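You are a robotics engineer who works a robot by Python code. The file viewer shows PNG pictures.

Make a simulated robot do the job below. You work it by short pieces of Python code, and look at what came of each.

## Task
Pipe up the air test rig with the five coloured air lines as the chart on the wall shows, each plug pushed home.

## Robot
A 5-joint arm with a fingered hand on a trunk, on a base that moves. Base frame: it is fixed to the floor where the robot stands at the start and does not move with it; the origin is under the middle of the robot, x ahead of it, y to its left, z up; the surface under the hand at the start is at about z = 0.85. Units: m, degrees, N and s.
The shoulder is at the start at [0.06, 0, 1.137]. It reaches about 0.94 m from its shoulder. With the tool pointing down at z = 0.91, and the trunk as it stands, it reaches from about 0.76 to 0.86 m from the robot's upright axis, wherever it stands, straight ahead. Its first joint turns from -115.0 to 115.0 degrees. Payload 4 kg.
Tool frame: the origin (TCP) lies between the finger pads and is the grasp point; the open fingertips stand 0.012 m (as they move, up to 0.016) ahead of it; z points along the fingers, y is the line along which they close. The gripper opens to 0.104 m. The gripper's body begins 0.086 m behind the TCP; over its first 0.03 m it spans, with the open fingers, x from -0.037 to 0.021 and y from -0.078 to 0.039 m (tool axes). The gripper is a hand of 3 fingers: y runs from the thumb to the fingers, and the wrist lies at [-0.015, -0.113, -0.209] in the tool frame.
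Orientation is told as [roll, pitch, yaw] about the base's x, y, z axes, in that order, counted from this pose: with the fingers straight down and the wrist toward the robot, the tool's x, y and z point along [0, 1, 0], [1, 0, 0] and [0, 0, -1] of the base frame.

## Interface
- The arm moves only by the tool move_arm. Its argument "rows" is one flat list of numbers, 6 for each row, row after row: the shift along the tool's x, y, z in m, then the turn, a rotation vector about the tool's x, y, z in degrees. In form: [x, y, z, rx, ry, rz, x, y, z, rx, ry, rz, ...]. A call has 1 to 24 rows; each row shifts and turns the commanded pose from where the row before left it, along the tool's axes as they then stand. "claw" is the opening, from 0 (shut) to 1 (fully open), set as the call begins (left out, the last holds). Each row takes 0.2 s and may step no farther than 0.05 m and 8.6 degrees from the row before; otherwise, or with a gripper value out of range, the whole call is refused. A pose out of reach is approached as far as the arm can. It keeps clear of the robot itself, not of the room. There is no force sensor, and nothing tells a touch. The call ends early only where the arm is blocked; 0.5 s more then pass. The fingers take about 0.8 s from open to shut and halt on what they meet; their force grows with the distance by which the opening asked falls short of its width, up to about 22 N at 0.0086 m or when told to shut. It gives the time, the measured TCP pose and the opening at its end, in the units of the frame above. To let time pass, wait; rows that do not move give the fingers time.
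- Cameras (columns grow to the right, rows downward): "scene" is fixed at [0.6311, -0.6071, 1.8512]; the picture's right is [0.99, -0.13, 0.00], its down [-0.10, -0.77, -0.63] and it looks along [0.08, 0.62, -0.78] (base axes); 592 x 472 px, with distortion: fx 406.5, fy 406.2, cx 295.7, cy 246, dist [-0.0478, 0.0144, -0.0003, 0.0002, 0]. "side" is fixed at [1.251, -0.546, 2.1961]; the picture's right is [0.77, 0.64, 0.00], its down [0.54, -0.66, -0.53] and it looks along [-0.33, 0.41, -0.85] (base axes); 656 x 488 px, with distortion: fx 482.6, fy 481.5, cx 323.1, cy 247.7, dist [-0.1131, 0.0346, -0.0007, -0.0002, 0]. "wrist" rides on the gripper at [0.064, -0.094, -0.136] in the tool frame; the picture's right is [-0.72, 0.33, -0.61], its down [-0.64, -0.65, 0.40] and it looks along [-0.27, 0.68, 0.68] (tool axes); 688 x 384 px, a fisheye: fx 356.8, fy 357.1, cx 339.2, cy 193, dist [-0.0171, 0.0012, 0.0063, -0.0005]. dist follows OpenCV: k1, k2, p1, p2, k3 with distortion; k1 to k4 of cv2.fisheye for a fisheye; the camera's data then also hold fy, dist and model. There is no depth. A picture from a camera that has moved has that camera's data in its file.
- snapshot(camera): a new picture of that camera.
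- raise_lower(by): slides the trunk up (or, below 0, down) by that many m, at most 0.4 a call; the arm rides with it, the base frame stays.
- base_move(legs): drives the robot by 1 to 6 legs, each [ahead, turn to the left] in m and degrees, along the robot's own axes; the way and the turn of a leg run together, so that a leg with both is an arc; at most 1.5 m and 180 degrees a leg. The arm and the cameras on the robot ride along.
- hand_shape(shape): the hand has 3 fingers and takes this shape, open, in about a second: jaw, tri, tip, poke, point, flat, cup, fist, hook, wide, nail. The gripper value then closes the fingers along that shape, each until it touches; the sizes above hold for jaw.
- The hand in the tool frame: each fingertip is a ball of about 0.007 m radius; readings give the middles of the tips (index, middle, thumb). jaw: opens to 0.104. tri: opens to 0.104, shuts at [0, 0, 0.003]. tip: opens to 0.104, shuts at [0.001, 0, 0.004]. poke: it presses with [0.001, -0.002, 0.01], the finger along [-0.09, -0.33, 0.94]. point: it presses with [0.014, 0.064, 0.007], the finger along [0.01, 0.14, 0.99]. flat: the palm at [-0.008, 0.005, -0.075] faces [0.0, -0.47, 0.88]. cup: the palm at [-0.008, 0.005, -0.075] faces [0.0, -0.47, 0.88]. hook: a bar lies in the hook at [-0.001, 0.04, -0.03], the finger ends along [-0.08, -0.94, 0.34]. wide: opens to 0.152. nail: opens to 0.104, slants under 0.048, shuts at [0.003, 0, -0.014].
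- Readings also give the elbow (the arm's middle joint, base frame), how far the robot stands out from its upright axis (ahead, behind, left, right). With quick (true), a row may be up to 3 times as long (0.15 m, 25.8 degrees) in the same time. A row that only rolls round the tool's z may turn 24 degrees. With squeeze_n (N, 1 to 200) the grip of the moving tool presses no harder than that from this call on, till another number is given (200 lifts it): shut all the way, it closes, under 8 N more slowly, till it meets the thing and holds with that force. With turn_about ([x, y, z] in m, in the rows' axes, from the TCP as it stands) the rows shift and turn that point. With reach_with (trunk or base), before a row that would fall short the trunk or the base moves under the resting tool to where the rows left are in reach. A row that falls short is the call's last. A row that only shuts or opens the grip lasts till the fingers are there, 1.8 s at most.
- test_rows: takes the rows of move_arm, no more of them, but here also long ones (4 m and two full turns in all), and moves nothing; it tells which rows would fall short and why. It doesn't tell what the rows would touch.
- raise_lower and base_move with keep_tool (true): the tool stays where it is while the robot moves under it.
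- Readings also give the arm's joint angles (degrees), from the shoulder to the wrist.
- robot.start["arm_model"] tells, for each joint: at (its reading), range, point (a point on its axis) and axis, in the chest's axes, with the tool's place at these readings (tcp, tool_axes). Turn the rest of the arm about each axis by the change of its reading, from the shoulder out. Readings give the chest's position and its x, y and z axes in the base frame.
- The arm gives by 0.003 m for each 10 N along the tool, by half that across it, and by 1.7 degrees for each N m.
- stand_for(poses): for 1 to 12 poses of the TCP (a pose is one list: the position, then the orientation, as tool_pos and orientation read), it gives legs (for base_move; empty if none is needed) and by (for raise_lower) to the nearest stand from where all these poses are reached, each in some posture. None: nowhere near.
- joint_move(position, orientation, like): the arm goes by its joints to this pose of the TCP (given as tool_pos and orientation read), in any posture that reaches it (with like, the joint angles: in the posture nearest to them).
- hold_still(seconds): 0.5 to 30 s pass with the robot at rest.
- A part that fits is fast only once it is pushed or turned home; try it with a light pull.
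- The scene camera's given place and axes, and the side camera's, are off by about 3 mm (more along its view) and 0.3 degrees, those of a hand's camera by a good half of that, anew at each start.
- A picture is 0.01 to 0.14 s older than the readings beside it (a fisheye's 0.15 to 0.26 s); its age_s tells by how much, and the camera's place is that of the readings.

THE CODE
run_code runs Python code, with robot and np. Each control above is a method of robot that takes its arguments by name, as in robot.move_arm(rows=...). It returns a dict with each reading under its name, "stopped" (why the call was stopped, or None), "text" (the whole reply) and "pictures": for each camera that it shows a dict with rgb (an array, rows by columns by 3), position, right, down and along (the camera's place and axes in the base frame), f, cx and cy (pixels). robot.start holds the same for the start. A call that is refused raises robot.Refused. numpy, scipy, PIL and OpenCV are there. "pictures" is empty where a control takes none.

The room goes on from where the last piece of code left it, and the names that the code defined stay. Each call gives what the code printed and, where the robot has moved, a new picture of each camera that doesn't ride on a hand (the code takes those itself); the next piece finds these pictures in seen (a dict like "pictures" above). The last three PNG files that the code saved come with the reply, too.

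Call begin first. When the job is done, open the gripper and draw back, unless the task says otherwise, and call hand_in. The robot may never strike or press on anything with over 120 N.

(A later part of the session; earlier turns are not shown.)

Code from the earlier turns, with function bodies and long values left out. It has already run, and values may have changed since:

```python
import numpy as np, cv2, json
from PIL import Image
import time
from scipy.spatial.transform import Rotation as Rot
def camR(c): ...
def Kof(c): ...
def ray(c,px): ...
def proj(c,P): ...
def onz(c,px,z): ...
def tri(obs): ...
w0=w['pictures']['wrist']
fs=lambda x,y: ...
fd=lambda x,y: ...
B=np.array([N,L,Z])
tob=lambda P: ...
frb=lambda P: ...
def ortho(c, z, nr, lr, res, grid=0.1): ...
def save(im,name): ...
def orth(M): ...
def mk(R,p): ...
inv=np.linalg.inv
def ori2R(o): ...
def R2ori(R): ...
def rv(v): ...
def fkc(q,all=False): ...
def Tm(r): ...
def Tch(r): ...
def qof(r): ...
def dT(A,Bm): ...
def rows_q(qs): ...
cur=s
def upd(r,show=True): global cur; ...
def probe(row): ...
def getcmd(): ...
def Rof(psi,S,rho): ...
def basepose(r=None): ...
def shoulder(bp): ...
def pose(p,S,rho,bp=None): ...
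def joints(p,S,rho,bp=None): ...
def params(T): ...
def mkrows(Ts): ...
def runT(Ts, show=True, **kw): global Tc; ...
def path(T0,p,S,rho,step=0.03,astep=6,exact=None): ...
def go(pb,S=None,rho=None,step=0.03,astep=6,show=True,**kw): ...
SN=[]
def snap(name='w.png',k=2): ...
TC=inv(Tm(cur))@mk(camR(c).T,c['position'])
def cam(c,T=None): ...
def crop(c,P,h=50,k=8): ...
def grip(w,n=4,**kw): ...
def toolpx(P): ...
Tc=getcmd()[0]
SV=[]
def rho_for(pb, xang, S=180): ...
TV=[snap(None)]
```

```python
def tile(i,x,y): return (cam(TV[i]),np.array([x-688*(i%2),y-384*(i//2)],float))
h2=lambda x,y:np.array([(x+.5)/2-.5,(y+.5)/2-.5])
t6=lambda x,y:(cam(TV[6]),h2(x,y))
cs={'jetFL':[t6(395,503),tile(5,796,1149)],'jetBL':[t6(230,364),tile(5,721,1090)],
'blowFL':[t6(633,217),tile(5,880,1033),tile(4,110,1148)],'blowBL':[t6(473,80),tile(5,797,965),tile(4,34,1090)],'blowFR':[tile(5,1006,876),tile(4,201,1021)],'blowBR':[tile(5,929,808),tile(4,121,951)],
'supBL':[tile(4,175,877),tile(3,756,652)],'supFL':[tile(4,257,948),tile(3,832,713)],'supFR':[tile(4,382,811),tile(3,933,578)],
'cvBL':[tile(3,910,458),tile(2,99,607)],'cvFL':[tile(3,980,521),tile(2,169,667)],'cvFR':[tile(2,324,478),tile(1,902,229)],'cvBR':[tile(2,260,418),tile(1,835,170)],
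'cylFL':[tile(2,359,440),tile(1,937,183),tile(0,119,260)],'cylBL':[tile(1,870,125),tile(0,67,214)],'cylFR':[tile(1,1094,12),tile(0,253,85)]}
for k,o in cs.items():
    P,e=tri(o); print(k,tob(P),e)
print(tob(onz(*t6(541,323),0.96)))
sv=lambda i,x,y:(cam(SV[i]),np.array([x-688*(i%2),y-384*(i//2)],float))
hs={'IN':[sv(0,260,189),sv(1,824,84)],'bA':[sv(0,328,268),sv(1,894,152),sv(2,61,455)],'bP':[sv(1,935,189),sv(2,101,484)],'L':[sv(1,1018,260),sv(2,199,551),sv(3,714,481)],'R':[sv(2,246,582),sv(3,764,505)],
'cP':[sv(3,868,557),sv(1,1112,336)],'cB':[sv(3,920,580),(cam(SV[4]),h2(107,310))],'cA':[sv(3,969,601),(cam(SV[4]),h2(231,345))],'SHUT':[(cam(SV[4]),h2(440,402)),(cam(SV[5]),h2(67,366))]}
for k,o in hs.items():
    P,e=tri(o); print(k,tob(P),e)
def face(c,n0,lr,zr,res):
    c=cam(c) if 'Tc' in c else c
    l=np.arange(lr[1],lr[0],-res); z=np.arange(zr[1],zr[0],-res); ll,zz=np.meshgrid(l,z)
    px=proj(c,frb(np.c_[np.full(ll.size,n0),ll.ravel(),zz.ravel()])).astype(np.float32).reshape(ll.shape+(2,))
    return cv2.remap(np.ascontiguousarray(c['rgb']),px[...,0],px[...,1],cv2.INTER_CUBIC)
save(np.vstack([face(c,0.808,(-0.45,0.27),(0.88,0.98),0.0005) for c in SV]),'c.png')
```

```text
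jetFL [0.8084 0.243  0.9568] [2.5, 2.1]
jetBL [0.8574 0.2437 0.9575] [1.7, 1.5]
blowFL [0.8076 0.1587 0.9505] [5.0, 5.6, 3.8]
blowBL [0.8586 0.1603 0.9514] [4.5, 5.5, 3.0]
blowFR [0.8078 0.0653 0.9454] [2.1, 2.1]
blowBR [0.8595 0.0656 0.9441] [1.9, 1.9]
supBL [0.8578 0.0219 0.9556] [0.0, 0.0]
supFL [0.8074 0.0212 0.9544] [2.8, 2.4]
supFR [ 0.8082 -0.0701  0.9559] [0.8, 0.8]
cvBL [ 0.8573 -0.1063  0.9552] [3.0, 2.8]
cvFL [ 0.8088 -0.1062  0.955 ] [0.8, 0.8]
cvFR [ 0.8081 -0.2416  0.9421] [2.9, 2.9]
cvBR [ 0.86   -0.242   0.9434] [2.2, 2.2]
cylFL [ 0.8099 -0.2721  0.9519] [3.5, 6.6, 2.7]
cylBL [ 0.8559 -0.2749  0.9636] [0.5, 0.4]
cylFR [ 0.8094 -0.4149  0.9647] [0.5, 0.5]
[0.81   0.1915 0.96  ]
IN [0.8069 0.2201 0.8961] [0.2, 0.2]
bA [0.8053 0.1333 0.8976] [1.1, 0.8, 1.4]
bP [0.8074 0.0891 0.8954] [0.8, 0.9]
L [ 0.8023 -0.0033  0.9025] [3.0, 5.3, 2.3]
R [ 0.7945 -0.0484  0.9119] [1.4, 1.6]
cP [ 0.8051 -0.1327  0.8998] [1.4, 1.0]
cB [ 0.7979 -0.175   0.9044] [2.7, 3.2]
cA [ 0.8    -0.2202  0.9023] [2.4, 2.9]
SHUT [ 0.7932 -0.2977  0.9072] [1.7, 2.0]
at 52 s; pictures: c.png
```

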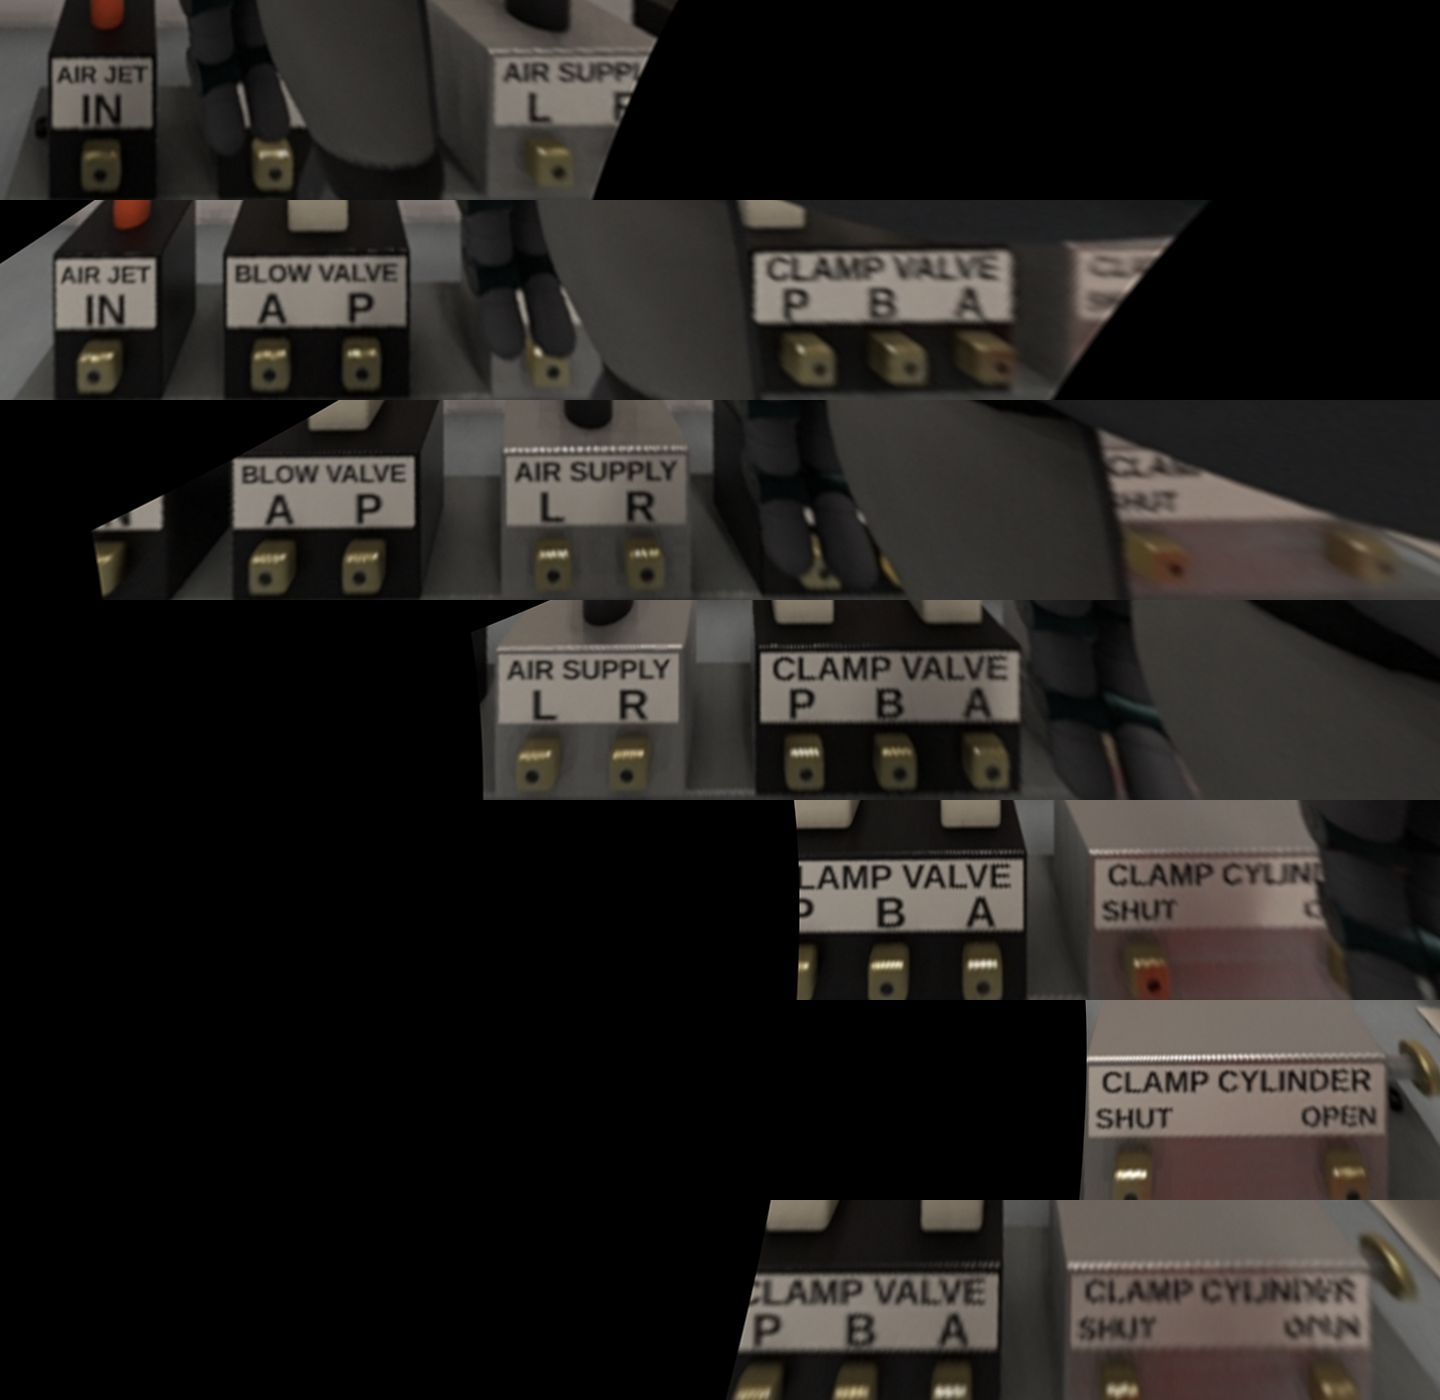

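```python
def shift(a,b,box):
    x0,y0,x1,y1=box
    A=cv2.cvtColor(a['rgb'],cv2.COLOR_RGB2GRAY).astype(np.float32); Bm=cv2.cvtColor(b['rgb'],cv2.COLOR_RGB2GRAY).astype(np.float32)
    M=np.array([[1,0,x0],[0,1,y0]],np.float32)
    cc,M=cv2.findTransformECC(A[y0:y1,x0:x1],Bm,M,cv2.MOTION_TRANSLATION,(3,100,1e-5),None,5)
    return np.round(M[:,2]-[x0,y0],2)
box=(120,60,300,260)
a=snap(None); print('vs earlier',shift(TV[6],a,box), a['age_s'])
p=[0.755,0.21,0.95]; rh=rho_for(p,0)
for q in ([0.755,0.12,0.95],[0.755,0.27,0.95],[0.70,0.21,0.95],[0.755,0.21,1.0]):
    go(q,180,rho_for(q,0),show=False); go(p,180,rh,show=False); d0=dT(Tc,Tm(cur)); b=snap(None)
    upd(robot.hold_still(seconds=1.0),False); d1=dT(Tc,Tm(cur)); c=snap(None)
    print(q,shift(a,b,box),shift(a,c,box),d0,d1,qof(cur),dT(Tc,getcmd()[0])[:3])
```

```text
vs earlier [0.   0.01] 0.219
[0.755, 0.12, 0.95] [-1.62  1.01] [ 1.05 -2.54] [-0.0029 -0.0001  0.0001  0.0008 -0.0593  0.3195] [-0.0025 -0.0008  0.0004  0.0008 -0.0593  0.3195] [-16.3  47.6  73.3  59.2 106.9] [-0.0008 -0.001   0.0004]
[0.755, 0.27, 0.95] [ 7.06 -6.43] [ 1.86 -1.62] [-0.0021  0.     -0.0008  0.0006 -0.1195  0.2396] [-0.0019 -0.0001 -0.0004  0.0017 -0.1991  0.3993] [-16.3  47.7  73.1  59.3 106.9] [-0.0008 -0.001   0.0004]
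[0.7, 0.21, 0.95] [ 2.9  -1.59] [ 2.62 -2.32] [-0.0019 -0.0012 -0.0007  0.0001  0.0204  0.1597] [-0.0018 -0.0012 -0.0007  0.1     0.0603  0.0798] [-16.3  47.4  73.5  58.9 106.9] [-0.0008 -0.001   0.0004]
[0.755, 0.21, 1.0] [ 9.16 -2.52] [ 7.25 -2.06] [ 0.0008 -0.0023 -0.0014  0.1     0.      0.    ] [ 0.0009 -0.0023 -0.0009  0.1     0.0603  0.0798] [-16.4  47.8  72.7  59.3 106.9] [-0.0008 -0.001   0.0004]
at 63 s; pictures: scene, side
```

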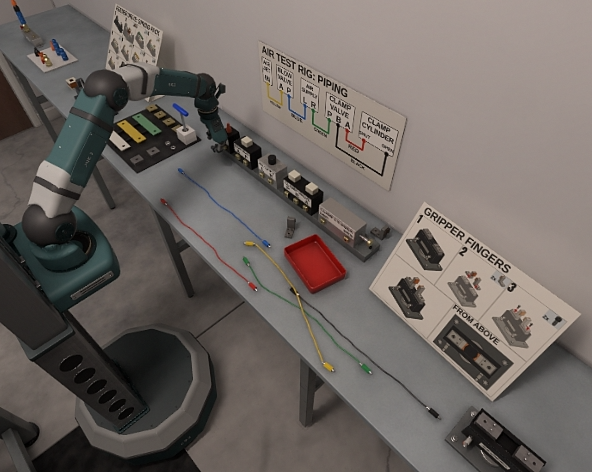

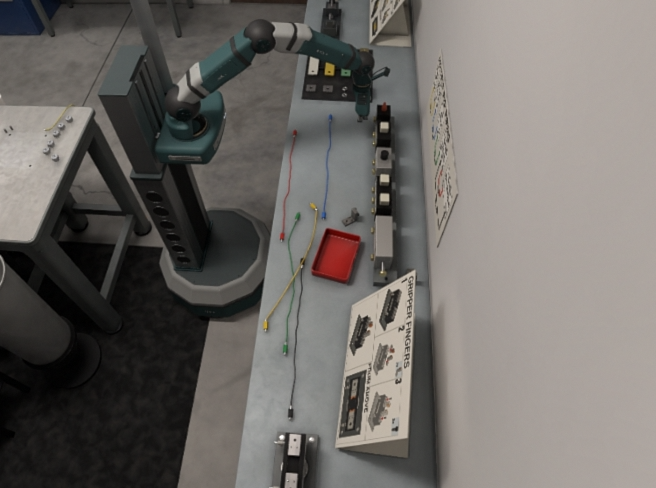

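```python
def snap(name=None,k=2,hold=0.6):
    if hold: upd(robot.hold_still(seconds=hold),False)
    r=robot.snapshot(camera='wrist'); c=dict(r['pictures']['wrist']); c['Tc']=Tc.copy(); c['Tm']=mk(camR(c).T,c['position'])@inv(TC0); c['id']=len(SN); c['ft']=np.array(cur['fingertips']); c['open']=cur['opening']; SN.append(c)
    if name: Image.fromarray(c['rgb']).resize((688*k,384*k),Image.LANCZOS).save(name)
    return c
TC0=TC.copy()
def cam(c,T=None):
    T=(c.get('Tv',c['Tm']) if T is None else T)@TC; d=dict(c); d['position']=T[:3,3]; d['right'],d['down'],d['along']=T[:3,0],T[:3,1],T[:3,2]; return d
CV=[]
for l,z,n_,xa in ((0.21,0.94,0.755,0),(0.15,0.98,0.72,15),(0.12,0.94,0.755,0),(0.07,0.97,0.70,-20),(0.0,0.94,0.755,0),(-0.07,0.96,0.755,0),(-0.12,0.98,0.70,10),(-0.17,0.965,0.755,0),(-0.25,0.97,0.755,0),(-0.33,0.97,0.70,0)):
    p=[n_,l,z]; go(p,180,rho_for(p,xa),show=False); CV.append(snap())
go([0.68,-0.33,1.0],160,20,show=False); CV.append(snap())
for p,S,rho in (([0.72,-0.44,0.97],130,0),([0.72,-0.37,0.96],125,-10),([0.73,-0.29,0.97],130,-20),([0.73,-0.22,0.97],125,0),([0.73,-0.15,0.97],135,15),([0.73,-0.09,0.95],125,0),([0.72,-0.02,0.96],140,-20),([0.73,0.04,0.95],128,0),([0.72,0.10,0.96],140,20),([0.73,0.15,0.95],128,10),([0.68,0.15,1.0],160,-30)):
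    go(p,S,rho,show=False); CV.append(snap())
def sheet(ims,nc,sc_=0.5):
    ims=[cv2.resize(i,None,fx=sc_,fy=sc_,interpolation=cv2.INTER_AREA if sc_<1 else cv2.INTER_CUBIC) for i in ims]
    while len(ims)%nc: ims.append(ims[0]*0)
    return np.vstack([np.hstack(ims[i:i+nc]) for i in range(0,len(ims),nc)])
save(sheet([c['rgb'] for c in CV],4,0.6),'c.png'); upd(cur)
```

```text
t 112.6 tcp(b) [0.6806 0.1495 0.9998] ori [-10.2, 19.1, 76.8] q [-16.   26.9 100.6  32.2 -29.7] open 0.0198 base(b) [0.1001 0.0024] 0.4 chz 1.1371
at 113 s; pictures: scene, side, c.png
```

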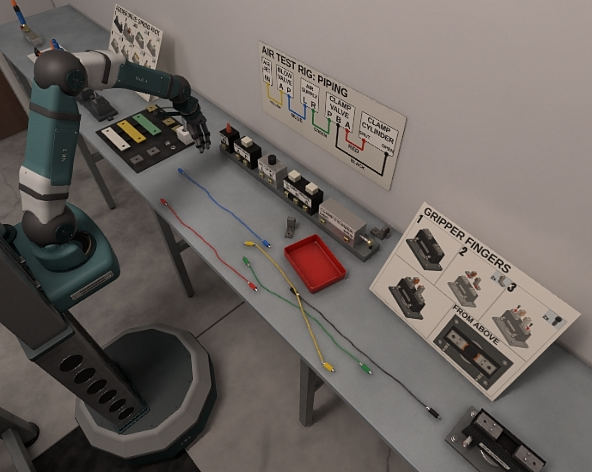

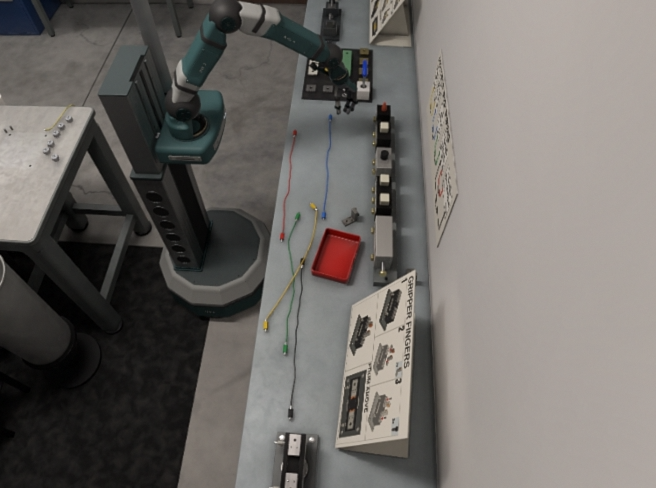

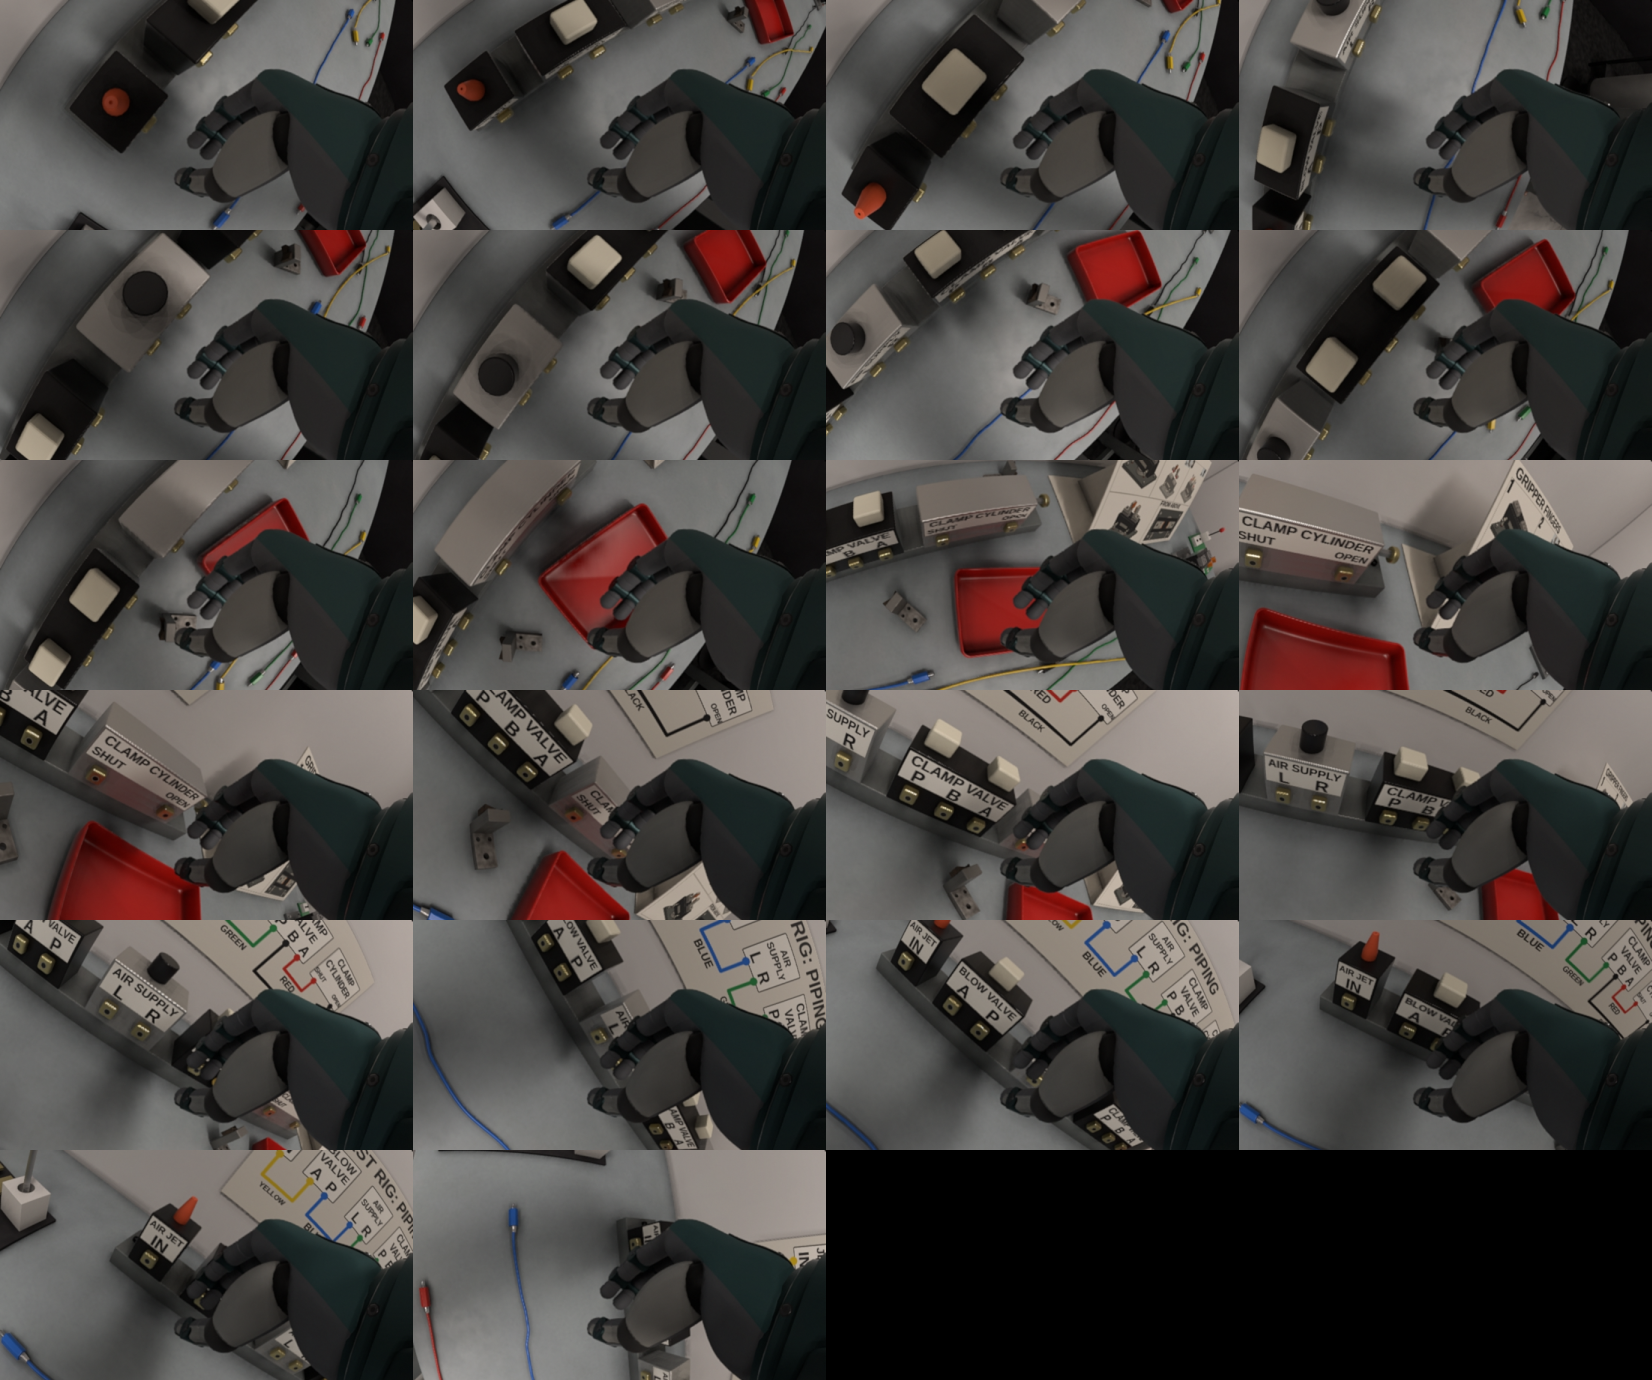

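```python
from scipy.ndimage import map_coordinates, gaussian_filter
PN=['IN','bA','bP','L','R','cP','cB','cA','SHUT','OPEN']
M=dict(nF=0.808,nB=0.859,zT=0.955,zb=0.882,rB=0.001,lz0=0.916,lz1=0.951,lm=0.002,zP=0.903,nP=0.798,hw=0.009,hh=0.009,rP=0.002,rH=0.003,
 bw=0.015,bn=0.015,bz=0.972,rb=0.003,bl0=0.113,bl1=-0.131,bl2=-0.217,bnc=0.8335,zTc=0.955,
 L0=0.244,R0=0.192,L1=0.160,R1=0.066,L2=0.022,R2=-0.071,L3=-0.106,R3=-0.242,L4=-0.273,R4=-0.42)
M.update(zip(PN,[0.218,0.134,0.091,-0.003,-0.046,-0.131,-0.174,-0.217,-0.296,-0.40]))
def boxes(M):
    b=[]
    for i in range(5): b.append(([M['nF'],M['R%d'%i],M['zb']],[M['nB'],M['L%d'%i],M['zT'] if i<4 else M['zTc']],M['rB']))
    for i in range(3): b.append(([M['bnc']-M['bn'],M['bl%d'%i]-M['bw'],M['zT']-0.003],[M['bnc']+M['bn'],M['bl%d'%i]+M['bw'],M['bz']],M['rb']))
    for k in PN: b.append(([M['nP'],M[k]-M['hw'],M['zP']-M['hh']],[M['nF']+0.002,M[k]+M['hw'],M['zP']+M['hh']],M['rP']))
    for i in range(5): b.append(([M['nF']-0.0003,M['R%d'%i]+M['lm'],M['lz0']],[M['nF']-0.0003,M['L%d'%i]-M['lm'],M['lz1']],0.0))
    for k in PN: b.append(([M['nP'],M[k]-M['rH'],M['zP']-M['rH']],[M['nP'],M[k]+M['rH'],M['zP']+M['rH']],0.0))
    return np.array([x[0] for x in b]),np.array([x[1] for x in b]),np.array([x[2] for x in b])
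# samples: box index, fractional position f in inner box, outward dir o
HM=np.zeros((384,688),np.uint8)
cv2.fillPoly(HM,[np.array([(300,225),(322,195),(352,152),(420,122),(440,107),(485,112),(620,160),(688,165),(688,384),(512,384),(478,302),(400,340),(365,345),(320,332),(282,312),(282,280),(312,262)],np.int32)],1)
def camb(T):  # camera pose in bench frame from tool pose
    return mk(B,np.zeros(3))@T@TC
FK=w0['f'],w0['fy'],w0['cx'],w0['cy']; FD=np.array(w0['dist'])
def pj(X):
    r=np.hypot(X[...,0],X[...,1])+1e-12; th=np.arctan2(r,X[...,2]); t2=th*th
    td=th*(1+t2*(FD[0]+t2*(FD[1]+t2*(FD[2]+t2*FD[3]))))
    return np.stack([FK[0]*X[...,0]/r*td+FK[2],FK[1]*X[...,1]/r*td+FK[3]],-1)
def pjb(Cb,P): return pj((P-Cb[:3,3])@Cb[:3,:3])
def spts(S,bx):
    lo,hi,r=bx; i=S['i']; rr=r[i][:,None]
    return lo[i]+rr+(hi[i]-lo[i]-2*rr)*S['f']+rr*S['o']
def samples(M,Cb,mask=HM,ds=0.003):
    lo,hi,r=bx=boxes(M); C=Cb[:3,3]; I=[];F=[];O=[];Tg=[]
    for i in range(len(r)):
        if i>=23:
            v=C-(lo[i]+hi[i])/2
            if -v[0]/np.linalg.norm(v)<0.4: continue
            for a in np.arange(12)*np.pi/6:
                I.append(i);F.append([0,.5+.5*np.cos(a),.5+.5*np.sin(a)]);O.append([0,np.cos(a),np.sin(a)]);Tg.append([0,-np.sin(a),np.cos(a)])
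            continue
        for ax in range(3):
            u,v=[a for a in range(3) if a!=ax]; ln=hi[i,ax]-lo[i,ax]-2*r[i]
            if ln<1e-3: continue
            for su in (0,1):
                for sv_ in (0,1):
                    e=np.zeros(3); e[u]=su; e[v]=sv_; e[ax]=.5
                    P=lo[i]+r[i]+(hi[i]-lo[i]-2*r[i])*e; d=C-P; d[ax]=0; d/=np.linalg.norm(d)
                    vu=d[u]*(2*su-1); vv=d[v]*(2*sv_-1)
                    if i>=18:
                        dd=C-P
                        if su==1 or -dd[0]/np.linalg.norm(dd)<0.25: continue
                        o=np.zeros(3); o[v]=2*sv_-1
                    else:
                        if vu*vv>0: continue
                        if i<8 and ax!=2 and sv_==0: continue
                        if 8<=i<18 and ax!=0 and su==1: continue
                        if 0<max(vu,vv)<0.25 and i<5 and False: continue
                        o=np.zeros(3); o[u]=-d[v]; o[v]=d[u]
                        if o[u]*(2*su-1)+o[v]*(2*sv_-1)<0: o=-o
                    n=max(2,int(ln/(ds if i<8 or i>=18 else 0.0015)))
                    for t in (np.arange(n)+.7)/(n+.4):
                        f=e.copy(); f[ax]=t; I.append(i);F.append(f);O.append(o);Tg.append(np.eye(3)[ax])
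    S=dict(i=np.array(I),f=np.array(F),o=np.array(O),t=np.array(Tg)); P=spts(S,bx); px=pjb(Cb,P)
    ok=(px[:,0]>6)&(px[:,0]<681)&(px[:,1]>6)&(px[:,1]<377)&(np.linalg.norm(P-C,axis=1)<0.36)
    ok[ok]&=mask[px[ok,1].astype(int),px[ok,0].astype(int)]==0
    occ=[(lo[j]-0.0008,hi[j]+0.0008,j) for j in range(18)]+[(np.array([0.824,l-0.011,0.95]),np.array([0.844,l+0.011,z]),-1) for l,z in (((M['L0']+M['R0'])/2,0.99),((M['L2']+M['R2'])/2,0.975))]
    P2=P+(C-P)/np.linalg.norm(C-P,axis=1,keepdims=True)*0.004; D=C-P2
    for a,b,j in occ:
        t1=(a-P2)/D; t2=(b-P2)/D; tn=np.minimum(t1,t2).max(1); tf=np.maximum(t1,t2).min(1)
        ok&=~((tn<tf)&(tf>0)&(tn<1)&(S['i']!=j))
    S={k:v[ok] for k,v in S.items()}; P=P[ok]; px=px[ok]
    tg=pjb(Cb,P+S['t']*1e-4)-px; tg/=np.linalg.norm(tg,axis=1,keepdims=True)+1e-12; nr=np.c_[-tg[:,1],tg[:,0]]
    S['n']=nr*np.sign(((pjb(Cb,P+S['o']*1e-4)-px)*nr).sum(1)+1e-15)[:,None]; S['px']=px
    return S
def lin(c):
    if 'lin' not in c: c['lin']=gaussian_filter(c['rgb'].astype(np.float32),(0.5,0.5,0))
    return c['lin']
def search(im,px,nr,k,thr=2.0):
    ts=np.arange(-k-1,k+1.01,0.25); tg=np.c_[-nr[:,1],nr[:,0]]; V=0
    for a in (-1,0,1):
        Q=px[:,None]+nr[:,None]*ts[None,:,None]+a*tg[:,None]
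        V=V+np.stack([map_coordinates(im[...,ch],[Q[...,1],Q[...,0]],order=1,mode='nearest') for ch in range(3)],-1)/3
    G=(V[:,6:]-V[:,:-6])/1.5; tt=ts[3:-3]
    Gm=G.mean(2,keepdims=True); g=np.sqrt(Gm[...,0]**2+3*((G-Gm)**2).sum(2))
    j=(g*np.exp(-0.5*(tt/(k*1.2))**2)).argmax(1); a=np.arange(len(px))
    for _ in range(3):
        j=np.clip(j,1,len(tt)-2); j=j+(g[a,j+1]>g[a,j])-(g[a,j-1]>g[a,j])*1
    ok=(j>1)&(j<len(tt)-2); j=np.clip(j,2,len(tt)-3)
    den=g[a,j-2]-2*g[a,j]+g[a,j+2]; off=np.clip(0.5*(g[a,j-2]-g[a,j+2])/np.minimum(den,-1e-6),-1,1)*0.5
    return tt[j]+off,g[a,j],ok&(g[a,j]>thr)
def measure(c,Cb,M,k,mask=HM):
    S=samples(M,Cb,mask)
    d,g,ok=search(lin(c),S['px'],S['n'],k); S['m']=S['px']+S['n']*d[:,None]; S['w']=np.clip(g/8,0,1)
    return {a:v[ok] for a,v in S.items()}
def dpose(x): return mk(Rot.from_rotvec(x[3:6]).as_matrix(),x[:3])
def overlay(c,Cb,M,k=2,mask=HM):
    S=samples(M,Cb,mask); im=cv2.resize(c['rgb'],None,fx=k,fy=k,interpolation=cv2.INTER_CUBIC)
    for p in (S['px']+.5)*k-.5: cv2.circle(im,(int(round(p[0])),int(round(p[1]))),1,(0,255,0),-1)
    return im
save(sheet([overlay(CV[i],camb(CV[i]['Tm']),M)[:,:900] for i in (2,7,11,14,18,9)],2,1.0),'c.png')
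```

```text
at 113 s; pictures: none, as the robot has not moved
```

View /workdir/runs/start0/c.png

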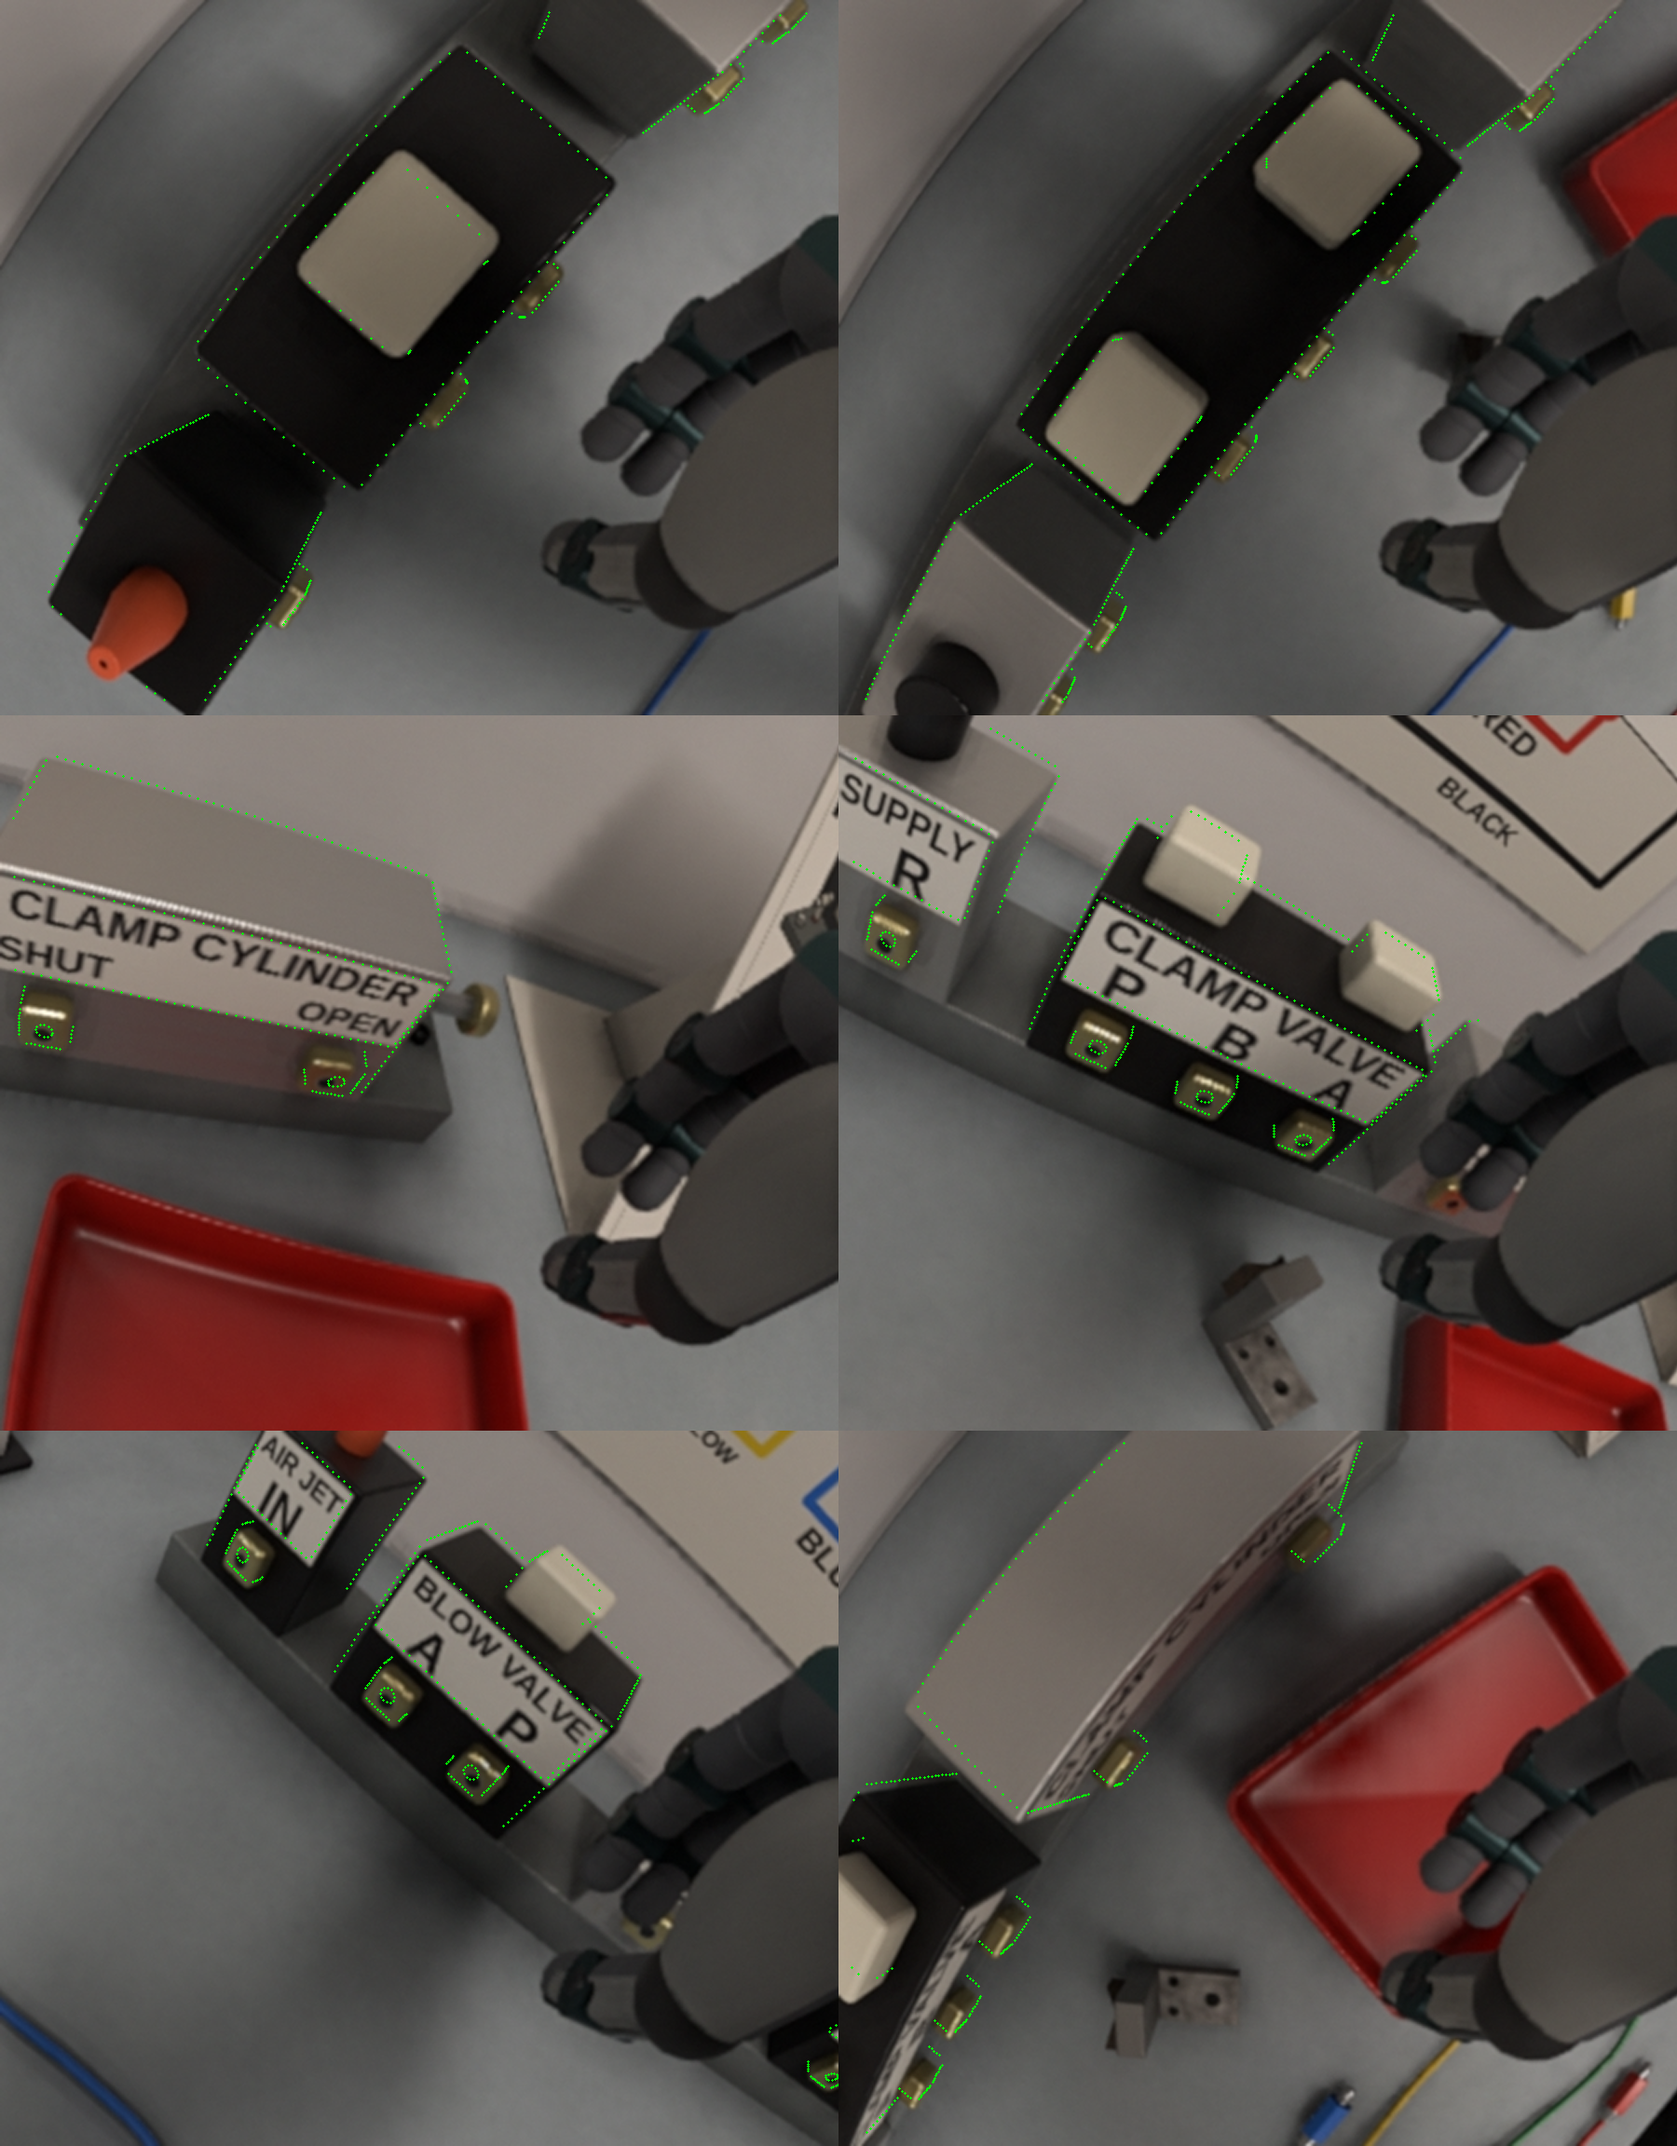

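```python
M.update(bw=0.0165,bn=0.0145,bz=0.975,OPEN=-0.397,zP=0.902,zb=0.876,nP=0.799)
def measure(c,Cb,M,k,mask=HM):
    S=samples(M,Cb,mask); im=lin(c)
    d,g,ok=search(im,S['px'],S['n'],k); S['m']=S['px']+S['n']*d[:,None]; S['w']=np.clip(g/8,0,1)
    gr=im.mean(2); f=lambda Q:map_coordinates(gr,[Q[:,1],Q[:,0]],order=1,mode='nearest')
    a,b=f(S['m']+1.5*S['n']),f(S['m']-1.5*S['n']); S['pol']=(a-b)/(a+b+1)
    return {a:v[ok] for a,v in S.items()}
M['bias']=0.0
def eres(S,Cb,M): return ((pjb(Cb,spts(S,boxes(M)))-S['m'])*S['n']).sum(1)+M['bias']*1000*S['pol']
MK=[k for k in M if k not in('zb',)]
M0=dict(M)
def vec(D): return np.r_[D[:3,3],Rot.from_matrix(D[:3,:3]).as_rotvec()]
def rigT(y): 
    c=np.array([0.8,-0.09,0]); R=Rot.from_rotvec([y[1],y[2],y[0]]).as_matrix(); c[2]=0.92; return mk(R,c-R@c)
def BA(IM,ks):
    global M,HE,RY
    nm=len(MK); n=nm+9+6*len(IM)
    for k in ks:
        Ss=[measure(c,c['Cb'],M,k) for c in IM]
        for it in range(3):
            H=np.zeros((n,n)); g=np.zeros(n); tot=[]
            for j,(c,S) in enumerate(zip(IM,Ss)):
                idx=np.r_[np.arange(nm),nm+9+6*j+np.arange(6)]
                r=eres(S,c['Cb'],M); J=np.zeros((len(r),nm+6))
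                for a,key in enumerate(MK):
                    M2=dict(M); M2[key]+=1e-5; J[:,a]=(eres(S,c['Cb'],M2)-r)/1e-5
                for a in range(6): J[:,nm+a]=(eres(S,c['Cb']@dpose(np.eye(6)[a]*1e-5),M)-r)/1e-5
                w=S['w']/(1+(r/max(0.35,k/4))**2)/0.8**2
                H[np.ix_(idx,idx)]+=J.T@(J*w[:,None]); g[idx]+=J.T@(w*r); tot.append(np.median(np.abs(r)))
                def pr(x): return vec(inv(rigT(RY+x[6:9])@mk(B,np.zeros(3))@c['Tm'])@c['Cb']@dpose(x[9:])@inv(TC0@HE@dpose(x[:6])))/np.array([.0012]*3+[.003]*3)
                r=pr(np.zeros(15)); J=np.array([(pr(np.eye(15)[a]*1e-5)-r)/1e-5 for a in range(15)]).T
                idx=np.r_[nm+np.arange(9),nm+9+6*j+np.arange(6)]; H[np.ix_(idx,idx)]+=J.T@J; g[idx]+=J.T@r
            for a,key in enumerate(MK):
                sg=0.0007 if key[0]=='r' else 0.004; H[a,a]+=1/sg**2; g[a]+=(M[key]-M0[key])/sg**2
            sg=np.array([.002]*3+[.004]*3+[.02,.002,.002]); v=np.r_[vec(HE),RY]
            H[nm:nm+9,nm:nm+9]+=np.diag(1/sg**2); g[nm:nm+9]+=v/sg**2
            x=-np.linalg.solve(H,g)
            for a,key in enumerate(MK): M[key]+=x[a]
            for key in('rB','rP','rb'): M[key]=max(M[key],0.0002)
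            HE=HE@dpose(x[nm:nm+6]); RY=RY+x[nm+6:nm+9]
            for j,c in enumerate(IM): c['Cb']=c['Cb']@dpose(x[nm+9+6*j:nm+15+6*j])
        print(k,np.round(tot,2))
    return H
HE=np.eye(4); RY=np.zeros(3)
for c in CV: c['Cb']=camb(c['Tm'])
t0=time.time(); H=BA(CV,[6,5,4,3,2.5,2,2]); print(time.time()-t0)
sg=np.sqrt(np.diag(inv(H)))
print({k:round(M[k],4) for k in MK}); print(vec(HE),sg[len(MK):len(MK)+6],np.degrees(RY))
for c in CV: print(dT(rigT(RY)@mk(B,np.zeros(3))@c['Tm'],c['Cb']@inv(TC0@HE))*[1e3,1e3,1e3,1,1,1],dT(rigT(RY)@mk(B,np.zeros(3))@c['Tc'],c['Cb']@inv(TC0@HE))*[1e3,1e3,1e3,1,1,1])
save(sheet([overlay(CV[i],CV[i]['Cb'],M)[:,:900] for i in (2,4,14,9)],2,1.0),'c2.png')
```

```text
6 [0.41 0.73 0.41 0.88 0.48 0.39 0.93 0.44 0.55 0.91 0.59 0.43 0.49 0.43 0.38 0.5  0.47 0.53 0.29 0.19 0.26 0.31]
5 [0.28 0.61 0.33 0.69 0.37 0.26 0.74 0.36 0.41 0.39 0.42 0.38 0.34 0.33 0.24 0.37 0.33 0.25 0.22 0.16 0.23 0.36]
4 [0.25 0.58 0.31 0.59 0.34 0.24 0.72 0.34 0.33 0.32 0.39 0.39 0.29 0.3  0.22 0.32 0.29 0.24 0.21 0.15 0.22 0.29]
3 [0.24 0.51 0.29 0.51 0.28 0.23 0.67 0.34 0.32 0.29 0.32 0.37 0.2  0.25 0.19 0.25 0.24 0.19 0.19 0.14 0.18 0.23]
2.5 [0.22 0.48 0.28 0.34 0.26 0.22 0.72 0.36 0.31 0.25 0.27 0.29 0.16 0.21 0.15 0.21 0.19 0.14 0.16 0.12 0.15 0.2 ]
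2 [0.24 0.46 0.29 0.25 0.25 0.21 0.67 0.34 0.3  0.24 0.23 0.15 0.12 0.11 0.11 0.17 0.14 0.1  0.12 0.1  0.14 0.09]
2 [0.23 0.42 0.31 0.23 0.25 0.23 0.64 0.33 0.29 0.26 0.2  0.11 0.1  0.1  0.1  0.14 0.12 0.1  0.11 0.1  0.13 0.09]
11.595841646194458
{'nF': np.float64(0.8076), 'nB': np.float64(0.8592), 'zT': np.float64(0.9548), 'rB': np.float64(0.0019), 'lz0': np.float64(0.9177), 'lz1': np.float64(0.9518), 'lm': np.float64(0.0028), 'zP': np.float64(0.9033), 'nP': np.float64(0.7976), 'hw': np.float64(0.0088), 'hh': np.float64(0.0086), 'rP': np.float64(0.0028), 'rH': np.float64(0.0031), 'bw': np.float64(0.016), 'bn': np.float64(0.014), 'bz': np.float64(0.9768), 'rb': np.float64(0.0031), 'bl0': np.float64(0.1112), 'bl1': np.float64(-0.1342), 'bl2': np.float64(-0.2145), 'bnc': np.float64(0.8336), 'zTc': np.float64(0.9549), 'L0': np.float64(0.2437), 'R0': np.float64(0.1891), 'L1': np.float64(0.1584), 'R1': np.float64(0.0637), 'L2': np.float64(0.0233), 'R2': np.float64(-0.0717), 'L3': np.float64(-0.107), 'R3': np.float64(-0.2418), 'L4': np.float64(-0.2717), 'R4': np.float64(-0.4216), 'IN': np.float64(0.2166), 'bA': np.float64(0.1333), 'bP': np.float64(0.0891), 'L': np.float64(-0.0021), 'R': np.float64(-0.0463), 'cP': np.float64(-0.1304), 'cB': np.float64(-0.1745), 'cA': np.float64(-0.2186), 'SHUT': np.float64(-0.2967), 'OPEN': np.float64(-0.397), 'bias': np.float64(-0.0006)}
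[-0.0005 -0.001   0.0001  0.0001  0.0057  0.003 ] [0.0007 0.0004 0.0006 0.0013 0.0011 0.0011] [-0.0701  0.0704  0.2803]
[-0.1117  0.682  -0.2038  0.0119 -0.0292 -0.0921] [ 0.0966 -3.6005 -0.539   0.1578  0.073   0.1853]
[ 1.1916 -1.0151  0.2988  0.1735 -0.2017  0.1863] [-0.7814 -3.7502 -0.1608  0.3369 -0.346   0.3784]
[-0.4617 -0.7682 -0.0367  0.0051 -0.0587  0.1571] [-1.3036 -2.2239  0.9361  0.0901 -0.1454  0.2675]
[ 0.8362 -0.3224  0.7594 -0.0095 -0.057   0.0764] [-0.8639 -3.6863 -1.3675  0.127  -0.1285 -0.057 ]
[-0.529   1.2007 -0.8844  0.1235 -0.0348 -0.0017] [-0.5579 -3.4095 -1.1646  0.2121 -0.1963  0.4401]
[-0.2871  0.6042  0.0756  0.0145  0.0599 -0.0794] [ 0.523  -2.6438  0.9798  0.0912 -0.1273  0.3793]
[ 0.104  -1.3527 -0.7933 -0.1669 -0.1741  0.293 ] [-0.5789 -5.3745 -0.5354 -0.1251 -0.008   0.6255]
[-0.5021 -0.1375  0.075  -0.093  -0.1007  0.1492] [-0.005  -1.5586 -1.1745 -0.0284 -0.1468  0.5384]
[-0.5634  0.4153  0.1709  0.0148  0.1011  0.0247] [ 0.8828 -1.1595 -2.1352  0.0503  0.012   0.5548]
[-0.3495  0.8909 -0.0395 -0.1087 -0.0392  0.04  ] [-1.0444 -1.9684 -0.6823 -0.0263 -0.0737  0.4174]
[ 0.0924  0.3366 -0.4602 -0.0786  0.1074 -0.0338] [-0.0855 -1.3299 -1.7544  0.067  -0.0394  0.2922]
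[-0.3008 -0.091   0.4494  0.017   0.0327  0.0595] [-0.2336  1.1725 -0.8237  0.0307  0.0247  0.2436]
[ 0.1025  0.1953  0.1984 -0.0025 -0.0352  0.0076] [-0.0543 -1.7789 -0.6255  0.1531 -0.2239  0.1192]
[ 0.5473 -0.4167 -0.6503 -0.0511  0.038  -0.0075] [ 0.9338 -0.0466 -0.9665  0.112  -0.1608 -0.038 ]
[-0.0347  0.0747 -0.888  -0.0462 -0.0265  0.0078] [-0.3532 -0.3573 -0.9014  0.1604 -0.0046  0.2119]
[ 0.4092 -0.7752  0.598   0.0681  0.1247 -0.0495] [ 1.4118 -2.21    0.7229  0.1802  0.043  -0.2417]
[-0.2991 -0.9253 -0.1255  0.0951 -0.0776 -0.0336] [-0.8201 -0.8904 -0.054   0.2413 -0.0261  0.01  ]
[ 1.0792  0.9069  0.4515 -0.0913  0.0225 -0.1502] [ 0.8735  0.6121 -1.4111  0.1402  0.2744 -0.1489]
[-0.0036  0.7532  0.6837 -0.0643  0.1332 -0.1829] [-0.0106 -0.1763 -0.2691  0.272   0.1536 -0.268 ]
[ 0.837  -0.1957  0.0109  0.0533  0.1642 -0.1346] [ 0.3257 -1.2229 -0.0558  0.3855  0.1099 -0.1623]
[-0.0662  0.002   0.1262 -0.0242  0.0176 -0.0908] [ 0.2752 -0.5554  0.034   0.0012  0.2844 -0.1008]
[-1.3025  0.1435  0.1725  0.0238 -0.0363  0.01  ] [-0.6896  1.0675 -1.0893  0.0473  0.0916  0.0951]
at 113 s; pictures: c2.png
```

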